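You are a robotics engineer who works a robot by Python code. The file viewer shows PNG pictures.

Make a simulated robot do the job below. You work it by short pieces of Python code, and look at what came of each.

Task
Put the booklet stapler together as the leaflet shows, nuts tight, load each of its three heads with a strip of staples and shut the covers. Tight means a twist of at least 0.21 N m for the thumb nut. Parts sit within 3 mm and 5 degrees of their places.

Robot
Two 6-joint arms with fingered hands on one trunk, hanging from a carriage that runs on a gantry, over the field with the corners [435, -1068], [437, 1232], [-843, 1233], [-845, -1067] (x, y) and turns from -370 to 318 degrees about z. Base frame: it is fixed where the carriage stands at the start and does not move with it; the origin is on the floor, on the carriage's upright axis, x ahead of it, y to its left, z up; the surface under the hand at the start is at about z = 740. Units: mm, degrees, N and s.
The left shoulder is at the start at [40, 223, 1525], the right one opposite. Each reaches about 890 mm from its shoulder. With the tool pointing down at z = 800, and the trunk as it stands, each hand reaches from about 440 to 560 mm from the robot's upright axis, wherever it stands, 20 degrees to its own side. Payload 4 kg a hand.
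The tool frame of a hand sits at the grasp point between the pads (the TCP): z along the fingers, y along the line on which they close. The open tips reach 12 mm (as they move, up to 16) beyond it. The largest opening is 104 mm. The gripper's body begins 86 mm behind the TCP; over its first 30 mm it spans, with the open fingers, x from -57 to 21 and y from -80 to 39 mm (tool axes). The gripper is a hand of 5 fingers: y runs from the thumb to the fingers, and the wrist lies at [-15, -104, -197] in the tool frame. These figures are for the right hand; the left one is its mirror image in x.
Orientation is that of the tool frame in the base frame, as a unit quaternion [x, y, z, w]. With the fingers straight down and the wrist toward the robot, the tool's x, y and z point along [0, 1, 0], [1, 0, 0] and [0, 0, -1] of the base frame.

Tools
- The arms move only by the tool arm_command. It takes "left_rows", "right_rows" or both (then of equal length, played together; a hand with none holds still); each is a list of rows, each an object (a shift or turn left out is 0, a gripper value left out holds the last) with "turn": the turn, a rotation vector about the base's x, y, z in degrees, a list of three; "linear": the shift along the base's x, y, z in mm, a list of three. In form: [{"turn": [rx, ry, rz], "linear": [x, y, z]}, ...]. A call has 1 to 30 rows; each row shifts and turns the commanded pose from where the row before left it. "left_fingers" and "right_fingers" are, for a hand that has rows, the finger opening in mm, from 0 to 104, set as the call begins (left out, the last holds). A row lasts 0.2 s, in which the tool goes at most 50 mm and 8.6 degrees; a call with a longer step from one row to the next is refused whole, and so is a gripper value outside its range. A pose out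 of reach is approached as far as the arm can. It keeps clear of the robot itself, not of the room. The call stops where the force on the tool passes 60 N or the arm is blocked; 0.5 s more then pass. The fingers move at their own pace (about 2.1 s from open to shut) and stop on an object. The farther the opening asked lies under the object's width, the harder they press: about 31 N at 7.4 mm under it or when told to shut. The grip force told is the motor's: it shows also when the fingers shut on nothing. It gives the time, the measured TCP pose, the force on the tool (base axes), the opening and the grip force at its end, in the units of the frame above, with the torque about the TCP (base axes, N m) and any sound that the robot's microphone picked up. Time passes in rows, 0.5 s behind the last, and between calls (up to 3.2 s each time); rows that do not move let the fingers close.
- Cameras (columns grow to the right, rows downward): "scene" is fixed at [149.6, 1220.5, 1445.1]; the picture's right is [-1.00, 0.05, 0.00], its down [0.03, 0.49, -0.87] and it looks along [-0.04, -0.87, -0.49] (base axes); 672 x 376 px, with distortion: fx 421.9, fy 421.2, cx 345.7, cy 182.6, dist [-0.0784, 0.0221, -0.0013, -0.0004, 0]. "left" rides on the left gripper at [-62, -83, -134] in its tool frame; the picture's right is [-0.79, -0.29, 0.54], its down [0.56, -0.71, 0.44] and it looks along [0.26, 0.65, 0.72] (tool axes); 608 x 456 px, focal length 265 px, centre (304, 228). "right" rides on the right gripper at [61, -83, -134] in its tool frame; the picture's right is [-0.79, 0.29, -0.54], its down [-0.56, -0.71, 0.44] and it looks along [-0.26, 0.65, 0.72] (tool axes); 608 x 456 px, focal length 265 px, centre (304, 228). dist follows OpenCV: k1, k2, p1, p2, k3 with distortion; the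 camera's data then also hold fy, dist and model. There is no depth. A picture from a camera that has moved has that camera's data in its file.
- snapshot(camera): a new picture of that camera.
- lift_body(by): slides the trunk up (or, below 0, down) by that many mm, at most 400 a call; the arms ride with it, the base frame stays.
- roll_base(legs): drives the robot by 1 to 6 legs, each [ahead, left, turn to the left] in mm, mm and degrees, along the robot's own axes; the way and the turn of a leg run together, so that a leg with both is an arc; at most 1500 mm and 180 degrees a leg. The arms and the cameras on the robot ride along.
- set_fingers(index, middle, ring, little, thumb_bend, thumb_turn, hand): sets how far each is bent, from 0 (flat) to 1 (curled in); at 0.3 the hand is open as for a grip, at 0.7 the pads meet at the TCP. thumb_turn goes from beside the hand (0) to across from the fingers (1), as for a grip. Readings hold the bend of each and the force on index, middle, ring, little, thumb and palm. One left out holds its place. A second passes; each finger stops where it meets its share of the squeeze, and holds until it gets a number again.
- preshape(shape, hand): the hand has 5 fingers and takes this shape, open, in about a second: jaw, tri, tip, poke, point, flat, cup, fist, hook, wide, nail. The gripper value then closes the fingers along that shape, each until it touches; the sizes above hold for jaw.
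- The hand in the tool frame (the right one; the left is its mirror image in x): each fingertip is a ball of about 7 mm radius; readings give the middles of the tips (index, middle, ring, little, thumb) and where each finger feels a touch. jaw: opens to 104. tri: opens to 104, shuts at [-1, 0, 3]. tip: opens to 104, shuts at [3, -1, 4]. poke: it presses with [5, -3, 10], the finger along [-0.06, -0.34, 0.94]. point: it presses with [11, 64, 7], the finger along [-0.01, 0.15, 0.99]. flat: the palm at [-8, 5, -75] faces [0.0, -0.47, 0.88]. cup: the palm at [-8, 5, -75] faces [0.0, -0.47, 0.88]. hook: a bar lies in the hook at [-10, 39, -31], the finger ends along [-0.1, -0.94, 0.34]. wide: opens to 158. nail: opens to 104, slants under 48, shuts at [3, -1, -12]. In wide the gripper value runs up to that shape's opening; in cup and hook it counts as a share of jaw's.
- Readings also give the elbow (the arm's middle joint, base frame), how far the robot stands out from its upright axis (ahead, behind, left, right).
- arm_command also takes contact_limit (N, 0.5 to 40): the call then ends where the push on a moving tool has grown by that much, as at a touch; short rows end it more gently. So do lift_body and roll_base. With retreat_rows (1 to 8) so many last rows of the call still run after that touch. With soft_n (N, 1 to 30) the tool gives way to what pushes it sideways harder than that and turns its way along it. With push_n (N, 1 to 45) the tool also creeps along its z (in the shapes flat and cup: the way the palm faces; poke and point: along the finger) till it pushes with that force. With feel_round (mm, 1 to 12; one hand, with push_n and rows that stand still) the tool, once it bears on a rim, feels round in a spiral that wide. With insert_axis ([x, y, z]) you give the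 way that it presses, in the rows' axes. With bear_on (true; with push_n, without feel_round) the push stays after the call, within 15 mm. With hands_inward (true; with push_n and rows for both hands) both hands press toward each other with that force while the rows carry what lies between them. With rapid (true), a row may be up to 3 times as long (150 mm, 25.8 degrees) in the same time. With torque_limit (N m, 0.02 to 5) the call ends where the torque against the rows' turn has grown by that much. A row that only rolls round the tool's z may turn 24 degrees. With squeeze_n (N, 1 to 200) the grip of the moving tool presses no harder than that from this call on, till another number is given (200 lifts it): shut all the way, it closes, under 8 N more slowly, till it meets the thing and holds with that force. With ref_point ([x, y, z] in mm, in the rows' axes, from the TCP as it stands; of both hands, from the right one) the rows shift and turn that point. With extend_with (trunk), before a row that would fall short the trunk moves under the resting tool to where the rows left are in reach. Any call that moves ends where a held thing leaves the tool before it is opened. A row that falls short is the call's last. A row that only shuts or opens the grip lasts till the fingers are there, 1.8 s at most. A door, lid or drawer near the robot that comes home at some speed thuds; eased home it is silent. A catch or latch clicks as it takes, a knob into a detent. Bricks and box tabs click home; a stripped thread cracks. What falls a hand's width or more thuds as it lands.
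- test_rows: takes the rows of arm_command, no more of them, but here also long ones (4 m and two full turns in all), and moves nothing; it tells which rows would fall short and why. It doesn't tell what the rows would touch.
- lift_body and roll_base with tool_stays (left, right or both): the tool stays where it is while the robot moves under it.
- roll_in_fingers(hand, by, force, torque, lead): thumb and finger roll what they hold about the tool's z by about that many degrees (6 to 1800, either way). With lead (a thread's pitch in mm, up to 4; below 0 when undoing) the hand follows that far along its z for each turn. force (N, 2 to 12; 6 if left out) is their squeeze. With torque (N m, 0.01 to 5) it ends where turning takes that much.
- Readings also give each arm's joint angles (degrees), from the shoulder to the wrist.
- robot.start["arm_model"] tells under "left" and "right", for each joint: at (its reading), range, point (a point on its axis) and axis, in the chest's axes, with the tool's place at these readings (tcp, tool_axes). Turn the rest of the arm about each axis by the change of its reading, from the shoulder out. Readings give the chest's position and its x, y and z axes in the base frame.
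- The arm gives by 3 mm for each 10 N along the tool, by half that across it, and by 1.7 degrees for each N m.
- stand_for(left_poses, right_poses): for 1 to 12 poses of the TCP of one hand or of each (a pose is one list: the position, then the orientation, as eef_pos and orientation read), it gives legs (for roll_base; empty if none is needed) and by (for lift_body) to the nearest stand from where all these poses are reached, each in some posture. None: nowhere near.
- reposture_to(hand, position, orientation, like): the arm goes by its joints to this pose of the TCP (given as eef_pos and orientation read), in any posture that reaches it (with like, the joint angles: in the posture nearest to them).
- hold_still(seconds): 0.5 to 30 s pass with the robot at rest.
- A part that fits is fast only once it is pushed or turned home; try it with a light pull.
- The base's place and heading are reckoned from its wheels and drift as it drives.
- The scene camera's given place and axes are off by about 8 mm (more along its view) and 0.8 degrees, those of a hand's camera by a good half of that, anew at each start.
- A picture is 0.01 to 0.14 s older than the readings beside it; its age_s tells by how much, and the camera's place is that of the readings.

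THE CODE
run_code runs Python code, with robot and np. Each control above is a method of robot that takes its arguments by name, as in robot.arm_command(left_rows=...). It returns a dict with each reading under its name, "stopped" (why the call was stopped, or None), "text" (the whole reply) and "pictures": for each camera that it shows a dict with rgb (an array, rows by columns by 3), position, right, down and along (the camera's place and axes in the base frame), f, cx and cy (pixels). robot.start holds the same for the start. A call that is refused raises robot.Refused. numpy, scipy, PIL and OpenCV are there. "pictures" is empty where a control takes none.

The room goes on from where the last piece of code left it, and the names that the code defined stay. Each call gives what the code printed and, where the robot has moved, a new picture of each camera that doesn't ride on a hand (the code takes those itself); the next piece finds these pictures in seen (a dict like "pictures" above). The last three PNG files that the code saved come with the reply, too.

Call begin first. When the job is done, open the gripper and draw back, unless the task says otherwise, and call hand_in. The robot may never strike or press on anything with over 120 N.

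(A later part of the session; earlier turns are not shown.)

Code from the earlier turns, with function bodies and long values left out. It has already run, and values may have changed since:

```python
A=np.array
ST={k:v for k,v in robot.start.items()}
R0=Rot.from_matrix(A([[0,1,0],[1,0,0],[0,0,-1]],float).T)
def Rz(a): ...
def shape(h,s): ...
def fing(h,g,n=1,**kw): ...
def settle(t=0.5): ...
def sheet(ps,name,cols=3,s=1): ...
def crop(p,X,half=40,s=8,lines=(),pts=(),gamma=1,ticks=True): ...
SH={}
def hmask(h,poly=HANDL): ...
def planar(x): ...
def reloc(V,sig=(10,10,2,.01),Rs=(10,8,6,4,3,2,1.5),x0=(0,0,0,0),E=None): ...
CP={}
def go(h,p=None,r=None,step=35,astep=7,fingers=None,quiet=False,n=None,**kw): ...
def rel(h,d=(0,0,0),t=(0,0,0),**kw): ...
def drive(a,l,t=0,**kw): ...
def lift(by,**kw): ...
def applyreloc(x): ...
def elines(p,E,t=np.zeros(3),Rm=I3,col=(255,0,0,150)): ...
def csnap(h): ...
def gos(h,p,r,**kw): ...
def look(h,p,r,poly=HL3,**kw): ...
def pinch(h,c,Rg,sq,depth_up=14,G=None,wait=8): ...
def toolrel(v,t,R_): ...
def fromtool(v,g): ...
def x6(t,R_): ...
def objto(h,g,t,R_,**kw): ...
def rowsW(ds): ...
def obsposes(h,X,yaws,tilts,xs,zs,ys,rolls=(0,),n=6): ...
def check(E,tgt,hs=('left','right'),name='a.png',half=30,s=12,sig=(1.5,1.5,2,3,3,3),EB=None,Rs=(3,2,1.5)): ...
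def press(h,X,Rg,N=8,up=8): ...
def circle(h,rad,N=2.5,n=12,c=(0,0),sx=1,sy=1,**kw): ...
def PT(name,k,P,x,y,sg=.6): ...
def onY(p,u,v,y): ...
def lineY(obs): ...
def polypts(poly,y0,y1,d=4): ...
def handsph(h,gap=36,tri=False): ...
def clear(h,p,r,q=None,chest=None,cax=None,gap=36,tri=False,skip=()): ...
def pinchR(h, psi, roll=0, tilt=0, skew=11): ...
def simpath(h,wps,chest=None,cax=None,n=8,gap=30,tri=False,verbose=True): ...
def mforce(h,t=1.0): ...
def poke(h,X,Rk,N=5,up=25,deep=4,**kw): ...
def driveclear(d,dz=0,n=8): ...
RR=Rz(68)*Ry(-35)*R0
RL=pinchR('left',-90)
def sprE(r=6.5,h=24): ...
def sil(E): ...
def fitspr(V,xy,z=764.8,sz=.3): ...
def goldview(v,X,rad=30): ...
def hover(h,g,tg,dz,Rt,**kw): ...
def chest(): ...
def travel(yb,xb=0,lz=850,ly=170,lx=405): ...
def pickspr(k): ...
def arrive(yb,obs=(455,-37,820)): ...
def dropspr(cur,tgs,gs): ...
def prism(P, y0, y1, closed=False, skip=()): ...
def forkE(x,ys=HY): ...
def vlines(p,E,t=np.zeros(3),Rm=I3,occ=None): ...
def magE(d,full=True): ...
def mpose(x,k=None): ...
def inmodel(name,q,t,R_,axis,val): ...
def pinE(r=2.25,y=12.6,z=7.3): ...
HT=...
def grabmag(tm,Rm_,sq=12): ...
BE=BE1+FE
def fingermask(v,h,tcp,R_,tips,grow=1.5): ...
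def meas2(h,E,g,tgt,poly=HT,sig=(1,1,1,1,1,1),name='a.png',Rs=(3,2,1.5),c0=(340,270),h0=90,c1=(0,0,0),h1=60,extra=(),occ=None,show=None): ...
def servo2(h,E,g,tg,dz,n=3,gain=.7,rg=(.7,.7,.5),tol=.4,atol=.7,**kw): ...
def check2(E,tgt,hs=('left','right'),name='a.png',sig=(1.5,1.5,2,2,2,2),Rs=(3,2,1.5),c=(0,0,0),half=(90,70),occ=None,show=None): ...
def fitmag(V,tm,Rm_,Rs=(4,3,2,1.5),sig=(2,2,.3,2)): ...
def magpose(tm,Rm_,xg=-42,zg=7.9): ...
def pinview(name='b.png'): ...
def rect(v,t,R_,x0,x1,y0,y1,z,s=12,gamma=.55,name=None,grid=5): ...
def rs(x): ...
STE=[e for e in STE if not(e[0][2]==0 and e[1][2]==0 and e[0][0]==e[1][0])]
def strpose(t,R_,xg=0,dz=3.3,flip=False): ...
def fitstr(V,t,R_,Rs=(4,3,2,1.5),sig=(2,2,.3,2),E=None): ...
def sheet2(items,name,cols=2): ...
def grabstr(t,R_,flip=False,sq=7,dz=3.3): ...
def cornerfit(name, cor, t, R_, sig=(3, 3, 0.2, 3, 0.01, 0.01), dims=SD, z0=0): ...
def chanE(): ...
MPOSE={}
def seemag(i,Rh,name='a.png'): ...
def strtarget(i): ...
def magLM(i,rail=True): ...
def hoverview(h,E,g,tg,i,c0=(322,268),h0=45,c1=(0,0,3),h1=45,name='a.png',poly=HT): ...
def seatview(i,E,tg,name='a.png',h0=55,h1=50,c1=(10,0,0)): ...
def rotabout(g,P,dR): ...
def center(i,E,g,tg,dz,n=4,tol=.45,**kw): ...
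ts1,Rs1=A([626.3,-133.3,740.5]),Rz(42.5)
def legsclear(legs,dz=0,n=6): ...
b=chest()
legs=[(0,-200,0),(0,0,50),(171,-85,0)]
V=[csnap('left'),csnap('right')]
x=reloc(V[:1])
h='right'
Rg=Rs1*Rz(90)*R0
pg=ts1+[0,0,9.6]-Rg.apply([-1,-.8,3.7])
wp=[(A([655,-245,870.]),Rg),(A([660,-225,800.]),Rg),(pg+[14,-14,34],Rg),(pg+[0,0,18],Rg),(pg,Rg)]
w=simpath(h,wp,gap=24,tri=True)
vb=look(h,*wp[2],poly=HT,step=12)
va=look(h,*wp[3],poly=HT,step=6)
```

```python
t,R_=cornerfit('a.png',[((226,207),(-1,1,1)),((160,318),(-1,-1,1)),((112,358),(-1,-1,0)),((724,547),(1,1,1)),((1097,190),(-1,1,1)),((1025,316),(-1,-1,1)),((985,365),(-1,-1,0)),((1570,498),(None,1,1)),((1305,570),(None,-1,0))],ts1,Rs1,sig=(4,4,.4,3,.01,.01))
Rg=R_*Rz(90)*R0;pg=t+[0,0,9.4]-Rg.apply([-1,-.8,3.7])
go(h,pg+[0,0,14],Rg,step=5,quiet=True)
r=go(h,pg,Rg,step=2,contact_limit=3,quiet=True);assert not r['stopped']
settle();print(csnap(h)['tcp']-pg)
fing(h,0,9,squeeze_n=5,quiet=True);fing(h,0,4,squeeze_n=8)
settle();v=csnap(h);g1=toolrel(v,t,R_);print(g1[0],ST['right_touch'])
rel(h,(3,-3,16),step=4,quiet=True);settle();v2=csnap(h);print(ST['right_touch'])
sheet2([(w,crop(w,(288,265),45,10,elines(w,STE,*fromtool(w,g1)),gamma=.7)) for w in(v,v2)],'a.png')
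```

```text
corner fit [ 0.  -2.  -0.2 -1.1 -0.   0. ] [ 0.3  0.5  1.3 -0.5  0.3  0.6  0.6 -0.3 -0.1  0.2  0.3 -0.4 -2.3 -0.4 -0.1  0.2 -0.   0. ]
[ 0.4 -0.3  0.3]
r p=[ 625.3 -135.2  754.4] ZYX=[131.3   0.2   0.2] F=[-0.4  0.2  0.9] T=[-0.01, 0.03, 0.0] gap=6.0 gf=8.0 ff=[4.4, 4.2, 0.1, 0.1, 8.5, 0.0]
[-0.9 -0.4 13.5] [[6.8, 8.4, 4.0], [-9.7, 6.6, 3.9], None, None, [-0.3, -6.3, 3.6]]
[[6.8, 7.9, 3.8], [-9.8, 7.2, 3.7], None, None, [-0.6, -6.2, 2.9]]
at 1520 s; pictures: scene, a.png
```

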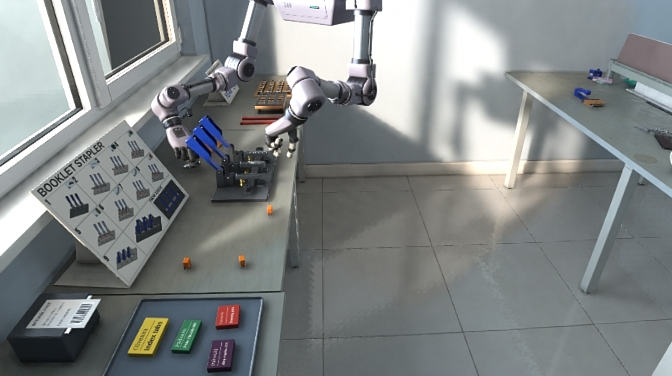

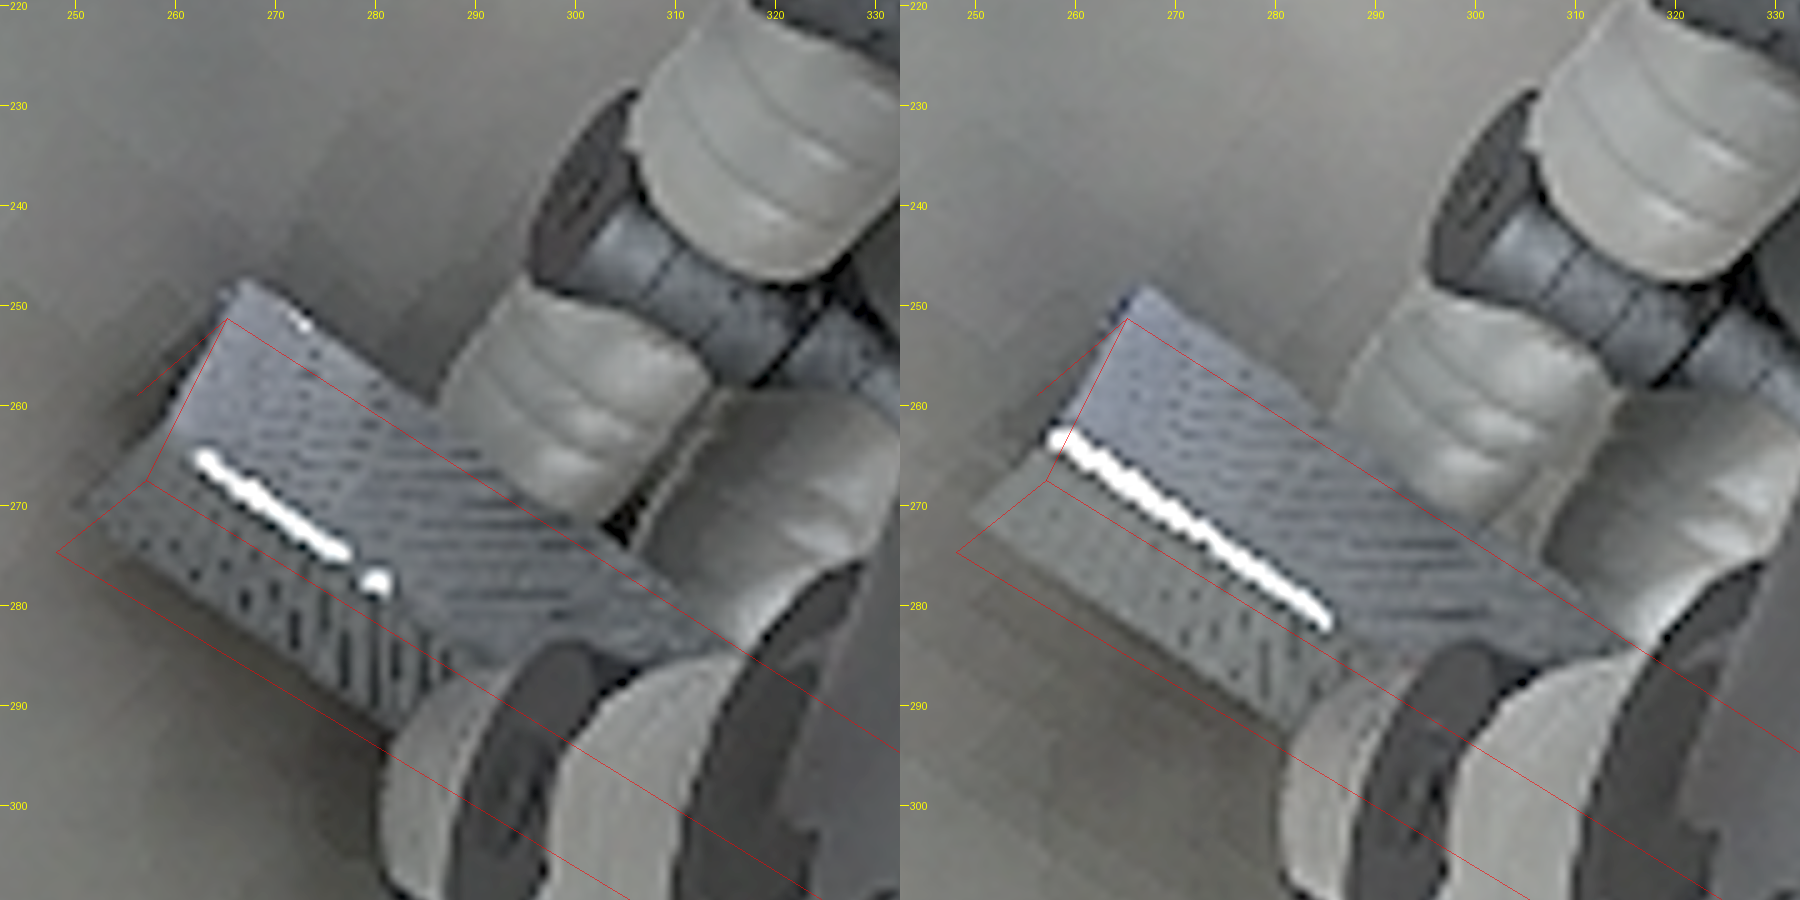

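```python
gr=g1
wp=[(A([640,-150,788.]),Rg),(A([662,-228,800.]),Rg),(A([662,-262,850.]),Rg),(A([655,-262,885.]),Rg)]
w=simpath(h,wp,gap=10,tri=True);assert w[:,0].max()<1 and w[:,5].min()>20
for p,r in wp: gos(h,p,r,step=14,quiet=True)
hd=ST['robot x, y, heading'][2]
legs=[(-165,80,0),(0,0,-hd),(0,240,0)]
assert legsclear(legs)>28
for lg in legs:
    r=drive(*lg);assert not r['stopped']
lift(-33)
print(ST['right_touch'],ST['right_finger forces'])
```

```text
[ 640. -150.  788.] [ 16.8   6.    0.   75.7  42.4 -87.3 -82.2] e 0 margin 27 q2 4 q6 85 jump 1 clear 32.0
[ 662. -228.  800.] [  8.6  16.7   0.   86.2  53.1 -89.  -80.4] e 0 margin 26 q2 7 q6 88 jump 2 clear 36.0
[ 662. -262.  850.] [  2.9  24.8   0.   99.7  61.1 -91.4 -72.3] e 0 margin 24 q2 18 q6 90 jump 2 clear 40.0
[ 655. -262.  885.] [  2.   27.2   0.  106.7  63.7 -93.4 -66.4] e 0 margin 22 q2 25 q6 92 jump 1 clear 41.0
[   4. -463. 1357.] 51 {'rcovers': 53, 'rwall': 46}
[   4. -463. 1357.] 0 {'lnuts': 89}
[   4. -223. 1357.] 0 {'lcovers': 76, 'lforks': 83, 'lnuts': 89}
base [5.2, -463.9, 50.5] [4.1, -464.1, 1357.8] None L [114.6 -43.2 884.1] R [ 489.1 -342.2  885.2]
base [5.9, -463.3, -0.9] [4.4, -464.0, 1357.8] None L [ 403.6 -285.5  884.1] R [ 404.1 -765.6  884. ]
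base [7.5, -221.4, -0.8] [6.2, -223.2, 1358.0] None L [405.3 -43.2 884.9] R [ 406.9 -523.9  884.3]
chest [7.4, -222.9, 1324.3] None L [403.8 -43.6 851.6] R [ 407.9 -524.2  852. ]
[[6.4, 7.2, 4.0], [-10.4, 6.0, 4.9], None, None, [0.0, -6.3, 3.1]] [4.6, 3.7, 0.0, 0.0, 8.4, 0.1]
at 1533 s; pictures: scene
```

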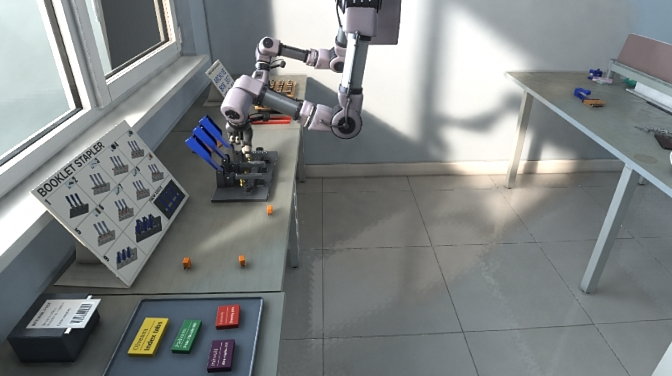

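```python
Rp=Rz(88)*R0;pp=A([415,-410,754.2])
w=simpath(h,[(pp+[0,0,60],Rp),(pp,Rp)],gap=10,tri=True);assert w[:,0].max()<1
gos(h,pp+[0,0,60],Rp,step=20,quiet=True)
gos(h,pp+[0,0,6],Rp,step=10,quiet=True)
r=go(h,pp-[0,0,3],Rp,step=.7,contact_limit=1.5)
assert r['stopped']
settle();v=csnap(h);tn,Rn=fromtool(v,gr);print(x6(tn,Rn))
fing(h,24,5,quiet=True)
rel(h,(0,0,25),step=5,quiet=True)
gos(h,(412,-400,860),Rp,step=20,quiet=True)
shape('right','tip');fing('right',20,2,quiet=True)
h='left'
travel(-620,xb=0)
tn[2]=740.6;Rn=Rz(Rn.as_euler('ZYX',degrees=True)[0])
pg,Rg=strpose(tn,Rn)
va=look(h,pg+[12,-18,45],Rg,poly=HT,step=15)
sheet2([(va,crop(va,tn+[0,0,7],56,8,elines(va,STE,tn,Rn),gamma=.6))],'a.png',1)
```

```text
[ 415.  -410.   814.2] [   6.     2.8    0.   101.2   41.  -102.5  -77.9] e 0 margin 12 q2 3 q6 95 jump 3 clear 74.0
[ 415.  -410.   754.2] [  6.3   2.3   0.   89.9  39.4 -94.1 -85.1] e 0 margin 14 q2 2 q6 94 jump 2 clear 14.0
r p=[ 413.6 -409.3  753.3] ZYX=[87.8  0.1  0.3] F=[0.1 0.2 1.1] T=[0.0, -0.02, 0.01] gap=9.0 gf=8.2 ff=[4.3, 4.2, 0.1, 0.0, 8.6, 0.0] STOP:stopped in row 12 (right hand): the force on the tool changed by as much as was asked; the commanded pose now lies on the row's line, as far along as 
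[ 414.8 -410.4  739.9   -2.2    0.1    0.1]
{'left': {'covers': 49, 'forks': 58, 'leaf': 205, 'wall': 342, 'nuts': 56, 'plate': 72, 'table': 110}, 'right': {'covers': 112, 'forks': 106, 'leaf': 363, 'wall': 352, 'nuts': 87, 'plate': 100, 'table': 123}}
base [-3.9, -617.0, -0.4] [-5.3, -618.1, 1325.8] None L [ 404.3 -449.   850.5] R [ 408.2 -674.   877. ]
at 1556 s; pictures: scene, a.png
```

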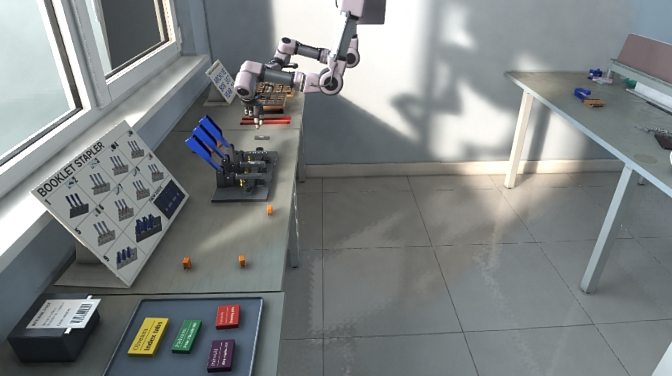

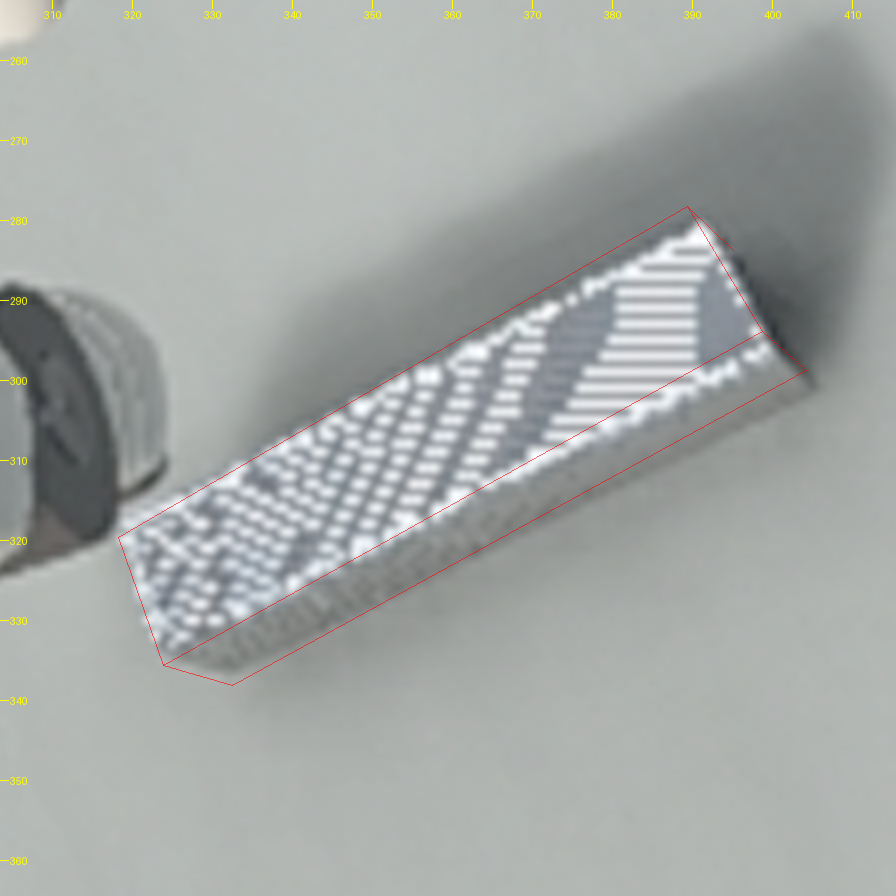

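```python
t,R_=cornerfit('a.png',[((112,526),(1,-1,1)),((160,652),(1,1,1)),((228,675),(1,1,0)),((705,218),(-1,-1,1)),((775,350),(-1,1,1)),((817,390),(-1,1,0))],tn,Rn,sig=(5,5,.3,5,.01,.01))
pg,Rg=strpose(t,R_)
gos(h,pg+[0,0,30],Rg,step=10,quiet=True)
g1,v,v2=grabstr(t,R_,dz=3.0)
```

```text
corner fit [-0.2  0.4  0.1 -2.7 -0.  -0. ] [ 0.9 -0.3 -0.2  0.2  0.  -0.1 -0.2  0.3 -0.3  0.  -0.1 -0.2]
tcp err [ 1.2  0.4 -0.7]
l p=[ 413.4 -410.2  754.3] ZYX=[-95.1   0.    0.1] F=[-0.3 -0.4  0.9] T=[-0.01, -0.04, -0.03] gap=8.6 gf=6.6 ff=[2.2, 3.8, 0.0, 0.1, 6.1, 0.0]
[[-7.5, 11.8, 3.9], [9.8, 9.9, 4.0], [27.2, -4.2, -65.6], [43.8, -6.9, -69.8], [0.2, -13.1, 3.2]] [[-7.2, 6.9, 4.2], [9.0, 4.8, 4.0], None, None, [1.7, -6.5, 2.9]]
weight [-0.2  0.2 -0. ] [[-8.1, 7.0, 3.5], [8.5, 4.0, 2.7], None, None, [-0.1, -7.1, 3.7]]
[-0.1 -0.4 13.3]
at 1567 s; pictures: scene, a.png
```

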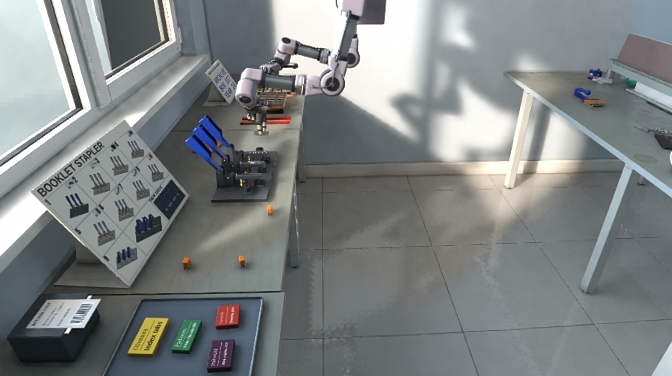

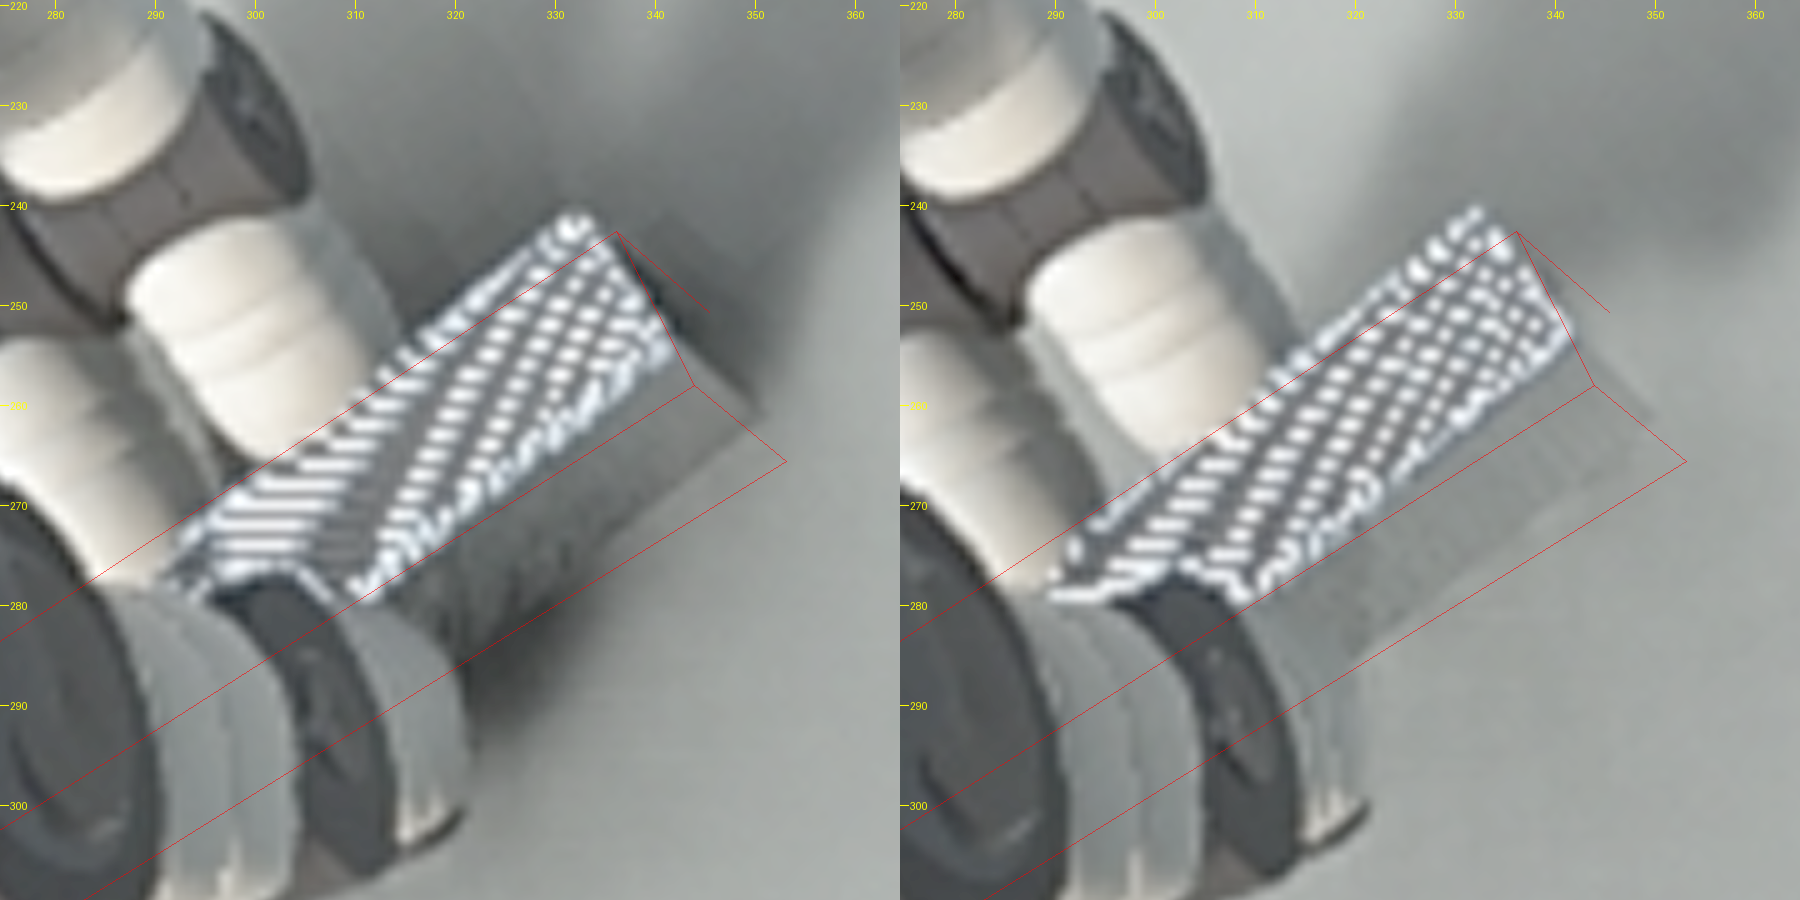

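```python
# treat both pictures as one (same pose in the hand)
SH['a.png']=([(v2,o) for _,o in SH['a.png'][0]],2,900)
t_,R_t=fromtool(v2,g1)
t_,R_t=cornerfit('a.png',[((1478,205),(-1,-1,1)),((1576,336),(-1,1,1)),((1660,418),(-1,1,0)),((763,418),(-1,1,0)),((1095,518),(None,-1,1)),((1275,372),(None,-1,1)),((1258,600),(None,1,1)),((372,600),(None,1,1)),((560,572),(None,1,0))],t_,R_t,sig=(3,3,.3,6,.3,.3))
gst=toolrel(v2,t_,R_t);print(gst[0],(gst[1].inv()*R0.inv()).as_euler('ZYX',degrees=True))
RS_=gst[1].inv()
sheet([rect(v2,t_,R_t,-40,10,-15,15,13.2,18),rect(v,*fromtool(v,gst),-40,10,-15,15,0,18)],'b.png',2)
```

```text
corner fit [ 0.5  0.4 -0.   7.6 -0.1 -0.1] [-0.2 -0.1 -0.4  0.3  0.4 -0.1  0.1 -0.1  0.3  0.4  0.1  0.1 -0.1 -0.2 -0.7 -0.8  0.5  0.6]
[ 0.4 -0.9 13.3] [-97.8   0.1  -0.1]
at 1567 s; pictures: b.png
```

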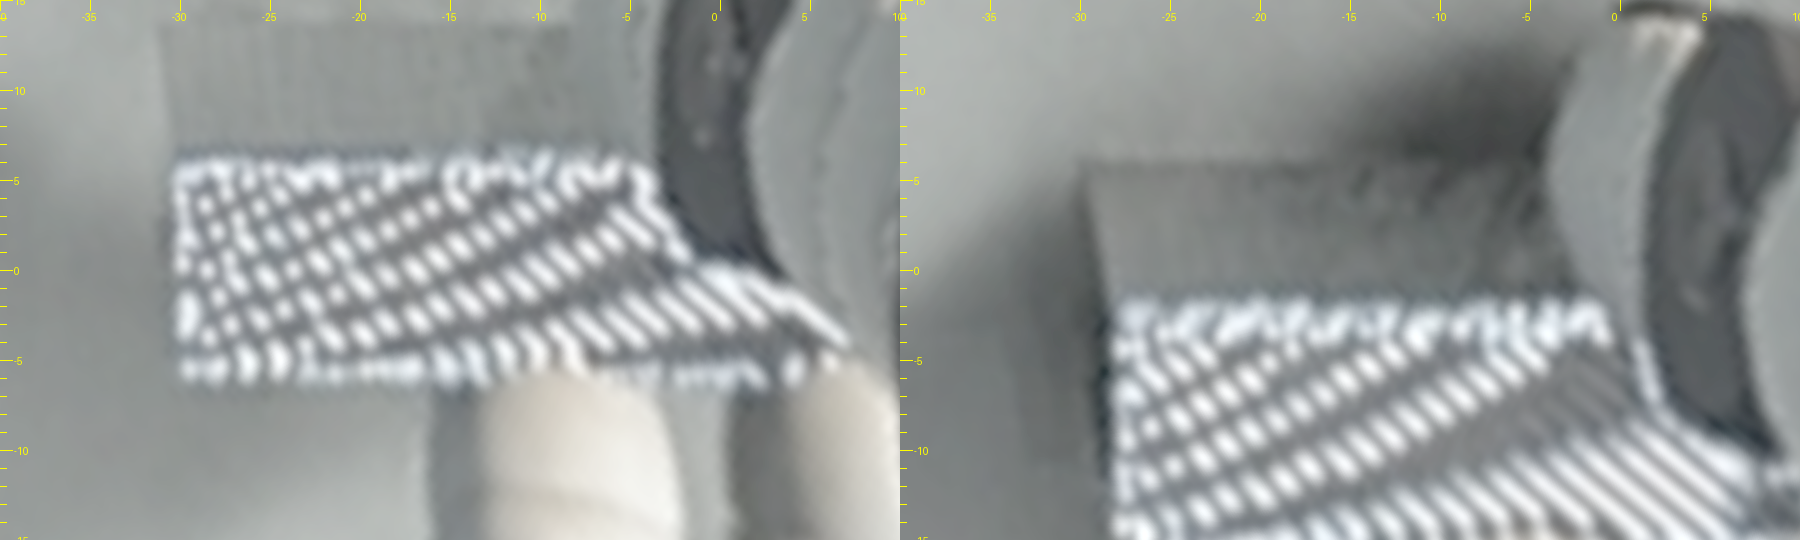

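```python
p=CP[h][0];gos(h,(p[0],p[1],850),Rz(-88)*R0,step=12,quiet=True)
arrive(-200,obs=(436,-36,832))
MPOSE[0],vf=seemag(0,Rz(-90)*R0,'b.png')
tgt=strtarget(0);print(tgt[0])
Rt=tgt[1]*gst[1].inv();pt=tgt[0]-Rt.apply(gst[0])
w=simpath(h,[(pt+[0,0,30],Rt),(pt+[0,0,7],Rt)],gap=10,tri=True)
objto(h,gst,tgt[0]+[0,0,30],tgt[1],step=10,quiet=True)
objto(h,gst,tgt[0]+[0,0,15.5],tgt[1],step=4,quiet=True)
cur=center(0,STE,gst,tgt,13.5)
cur,vf,of=hoverview(h,STE,gst,tgt,0)
```

```text
{'left': {'covers': 57, 'forks': 62, 'leaf': 205, 'wall': 354, 'nuts': 56, 'plate': 72, 'table': 110}, 'right': {'covers': 105, 'forks': 97, 'leaf': 348, 'wall': 360, 'nuts': 76, 'plate': 91, 'table': 122}}
base [4.0, -194.4, -0.9] [6.5, -193.2, 1325.4] None L [410.3 -26.6 849.7] R [ 415.9 -250.5  873.5]
fit [-0.59, 0.04, -0.06, -0.0] sd [0.05, 0.06, 0.03, 0.01] n 863 / 985 med 0.47
TW [-0.4  1.   0.6] -0.14
[ 436.  -229.9  832. ] [ -2.6  -4.4   0.  100.1  64.2 -73.2 -76.1] e 0 margin 19 q2 -4 q6 73 jump 2 clear 35.0
fix left [-0.42, -0.81, 0.65, 0.09, 0.0, 0.07] at mid [-0.3 -0.4  0.4] n 359 med 0.28
fit [466.95, -3.37, 780.3, 0.49] sd [0.01, 0.21, 0.01, 0.19] n 90 / 90 med 0.23
front y -1.0592088940168765
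[394.2  -3.9 782.2]
[393.6  -4.7 825.5] [   4.3    4.7    0.   105.2   44.  -108.6  -82. ] e 0 margin 6 q2 -1 q6 106 jump 1 clear 37.0
[393.6  -4.7 802.5] [   4.1    4.3    0.   101.2   42.7 -105.5  -85.1] e 0 margin 7 q2 4 q6 106 jump 1 clear 24.0
  err [0.89, -1.04, 14.19] [ 0.3 -0.3 -0.2] fix [0.2 0.8 2.2] [ 0.1 -0.4  0.3]
  err [0.65, -0.97, 13.97] [0.3 0.1 0.2] fix [-0.6  0.7  1.1] [ 0.1 -0.3  0.4]
  err [-0.41, 0.04, 12.73] [-0.   0.2 -0.1] fix [-1.3  0.3  0.9] [ 0.1 -0.4  0.4]
  err [-0.45, -0.05, 12.61] [-0.   0.2 -0.1] fix [-1.3  0.4  1. ] [ 0.1 -0.5  0.4]
at 1583 s; pictures: scene, b.png, a.png
```

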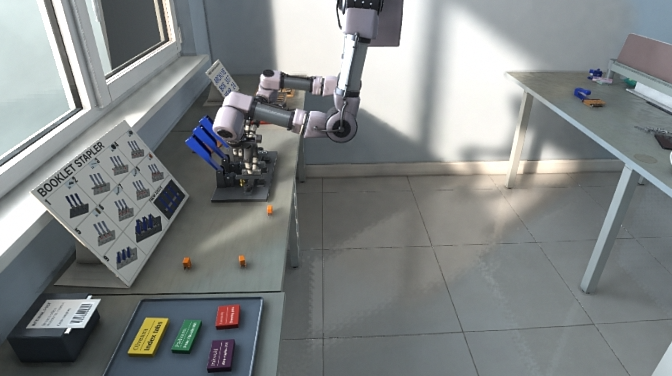

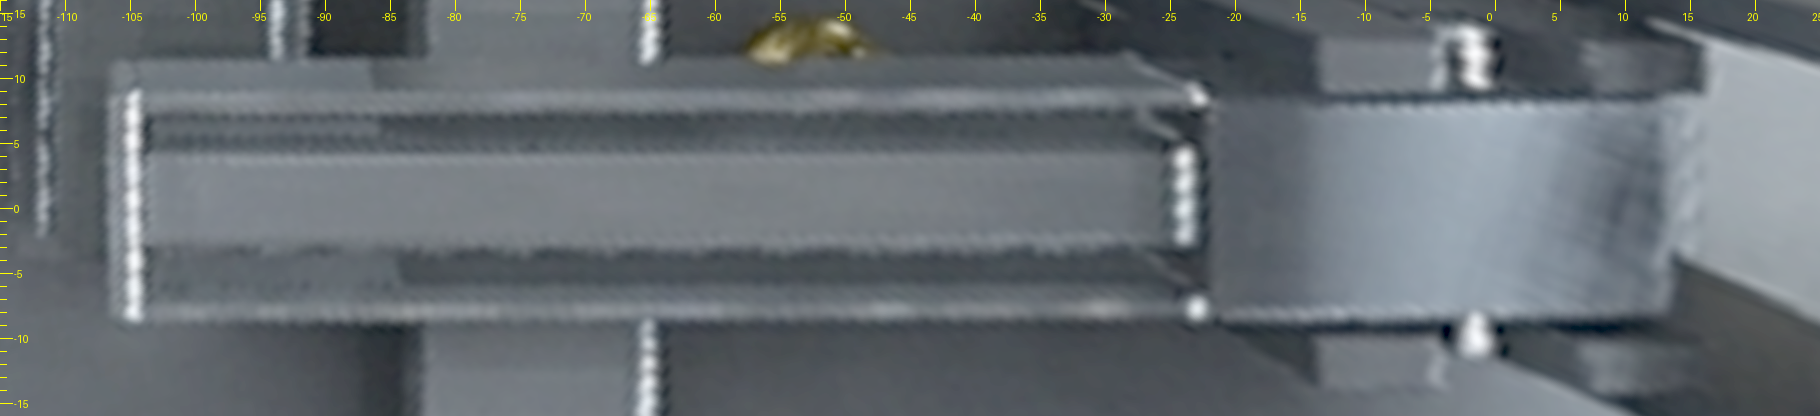

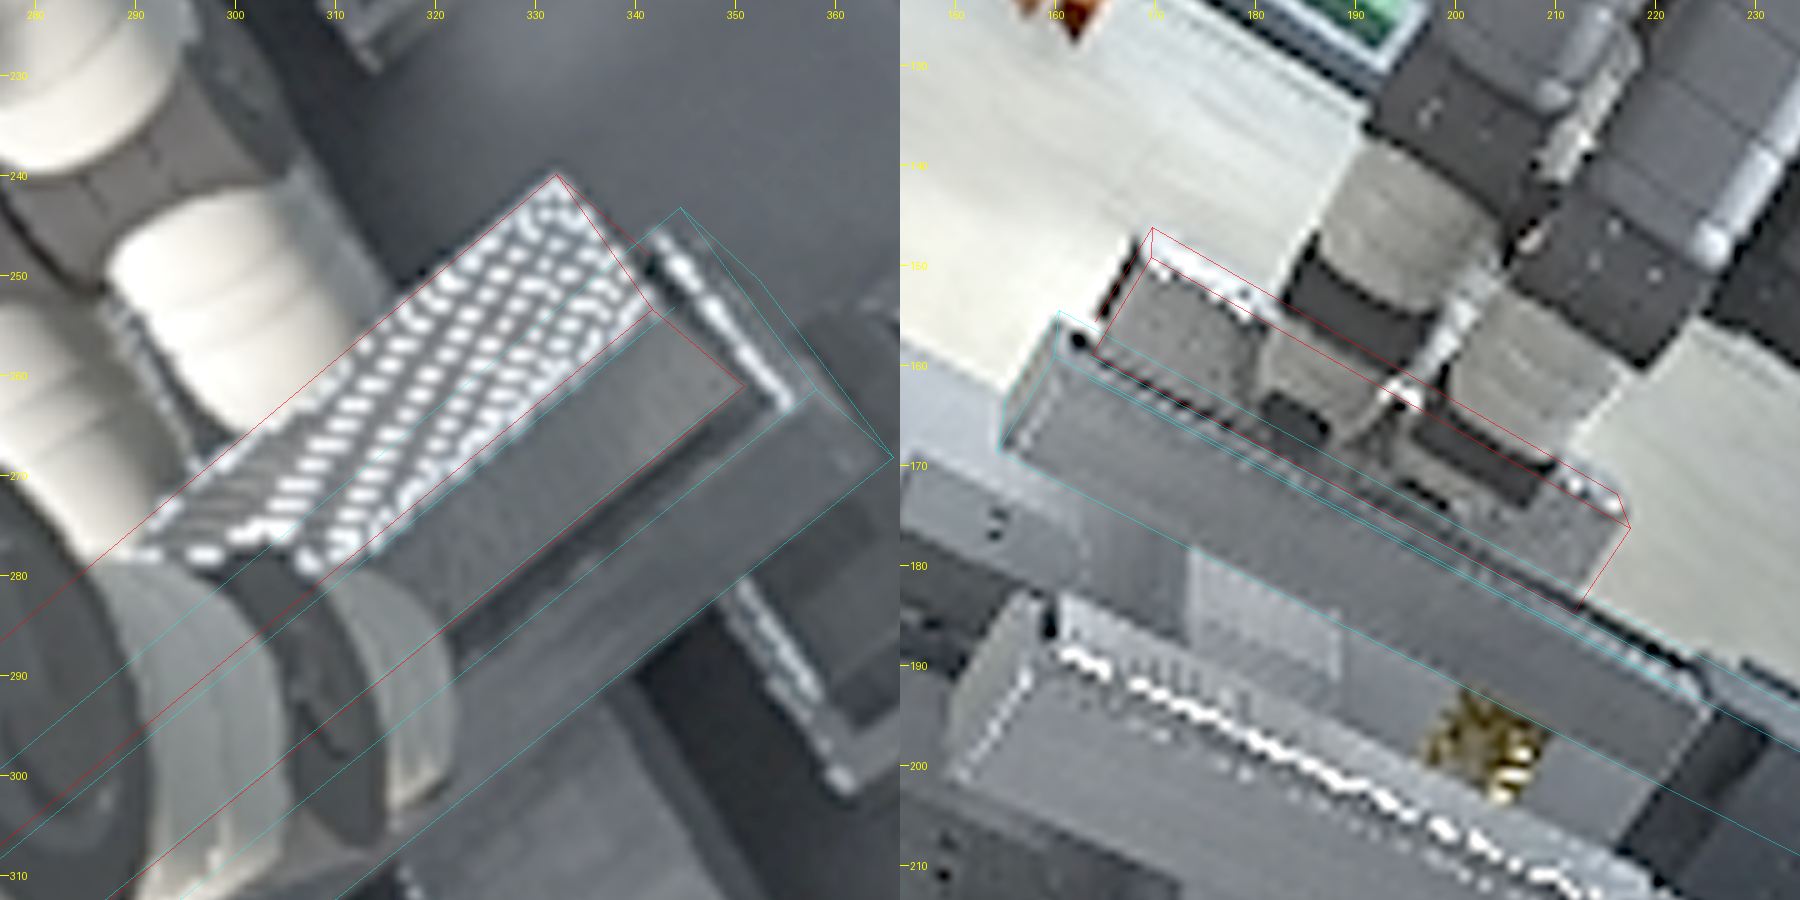

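```python
f0=mforce(h,.8)
r=rel(h,(0.8,0,0),quiet=True)
r=rel(h,(0,0,-4.4),step=.6,contact_limit=1.5)
print(mforce(h,.8)-f0)
cur,vf,of=hoverview(h,STE,gst,tgt,0)
```

```text
l p=[394.4  -3.5 805.2] ZYX=[-97.5   0.2  -0.4] F=[ 0.3  0.7 -0.5] T=[-0.02, 0.0, 0.03] gap=8.8 gf=7.0 ff=[2.6, 3.8, 0.0, 0.0, 6.4, 0.1]
[-0.3  0.2 -0.1]
  err [0.92, -0.05, 8.82] [-0.   0.2 -0.1] fix [-0.1  1.1  1.1] [ 0.1 -0.4  0.4]
at 1587 s; pictures: scene, a.png
```

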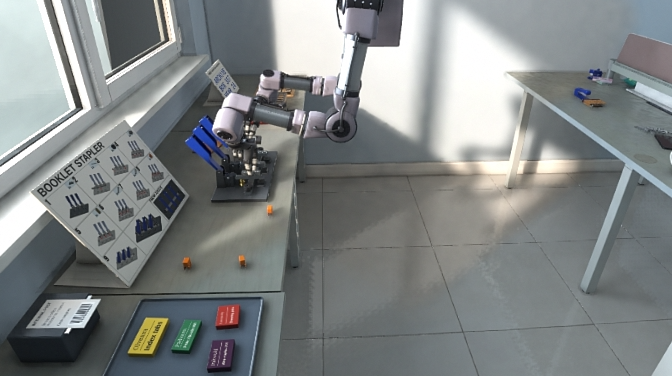

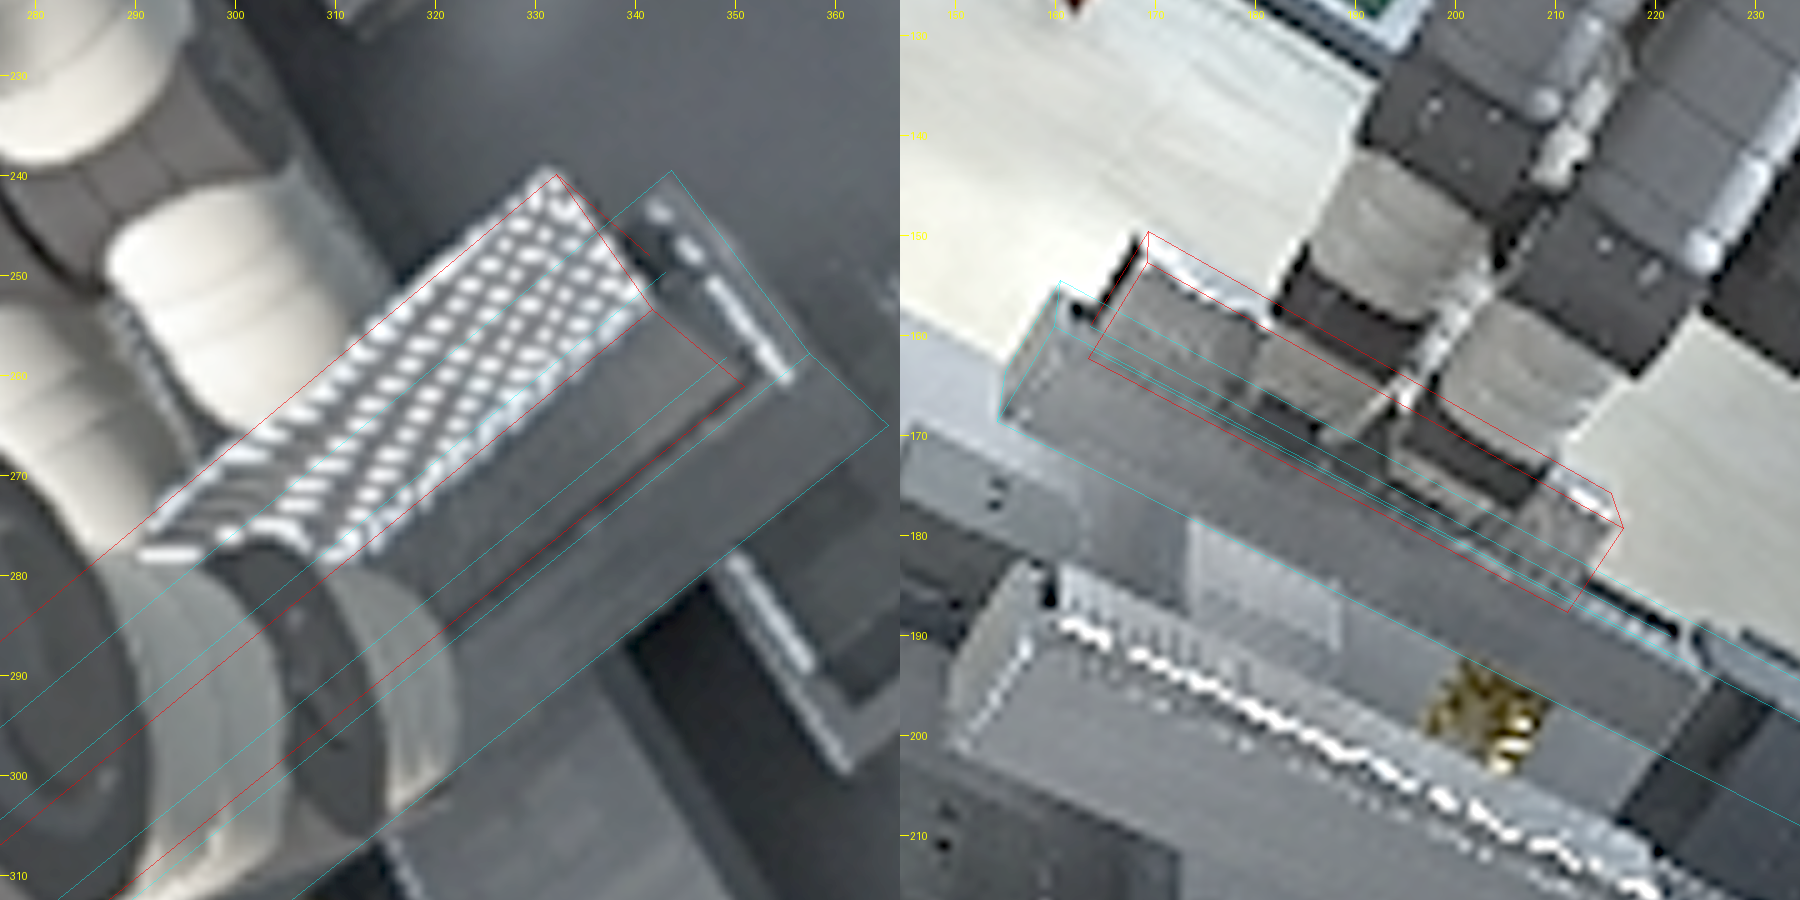

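```python
r=rel(h,(-1.3,0,-1.7),step=.4,contact_limit=1.3)
print(mforce(h,.8)-f0)
cur,vf,of=hoverview(h,STE,gst,tgt,0,name='b.png')
e=cur[0]-tgt[0]
if e[2]<8.6 and abs(e[1])<.9:
    r=fing(h,24,6,quiet=True)
    rel(h,(0,0,16),step=3,quiet=True)
    vf,of=seatview(0,STE,tgt)
```

```text
l p=[391.8  -3.6 805. ] ZYX=[-97.5   0.2  -0.4] F=[ 0.1 -0.1 -0.2] T=[0.0, -0.03, 0.03] gap=9.6 gf=6.9 ff=[2.7, 3.5, 0.0, 0.1, 6.2, 0.0]
[0.2 0.2 0.1]
  err [-0.0, -0.1, 7.63] [-0.1  0.1 -0.1] fix [-1.5  1.   1.5] [ 0.1 -0.3  0.2]
at 1595 s; pictures: scene, b.png, a.png
```

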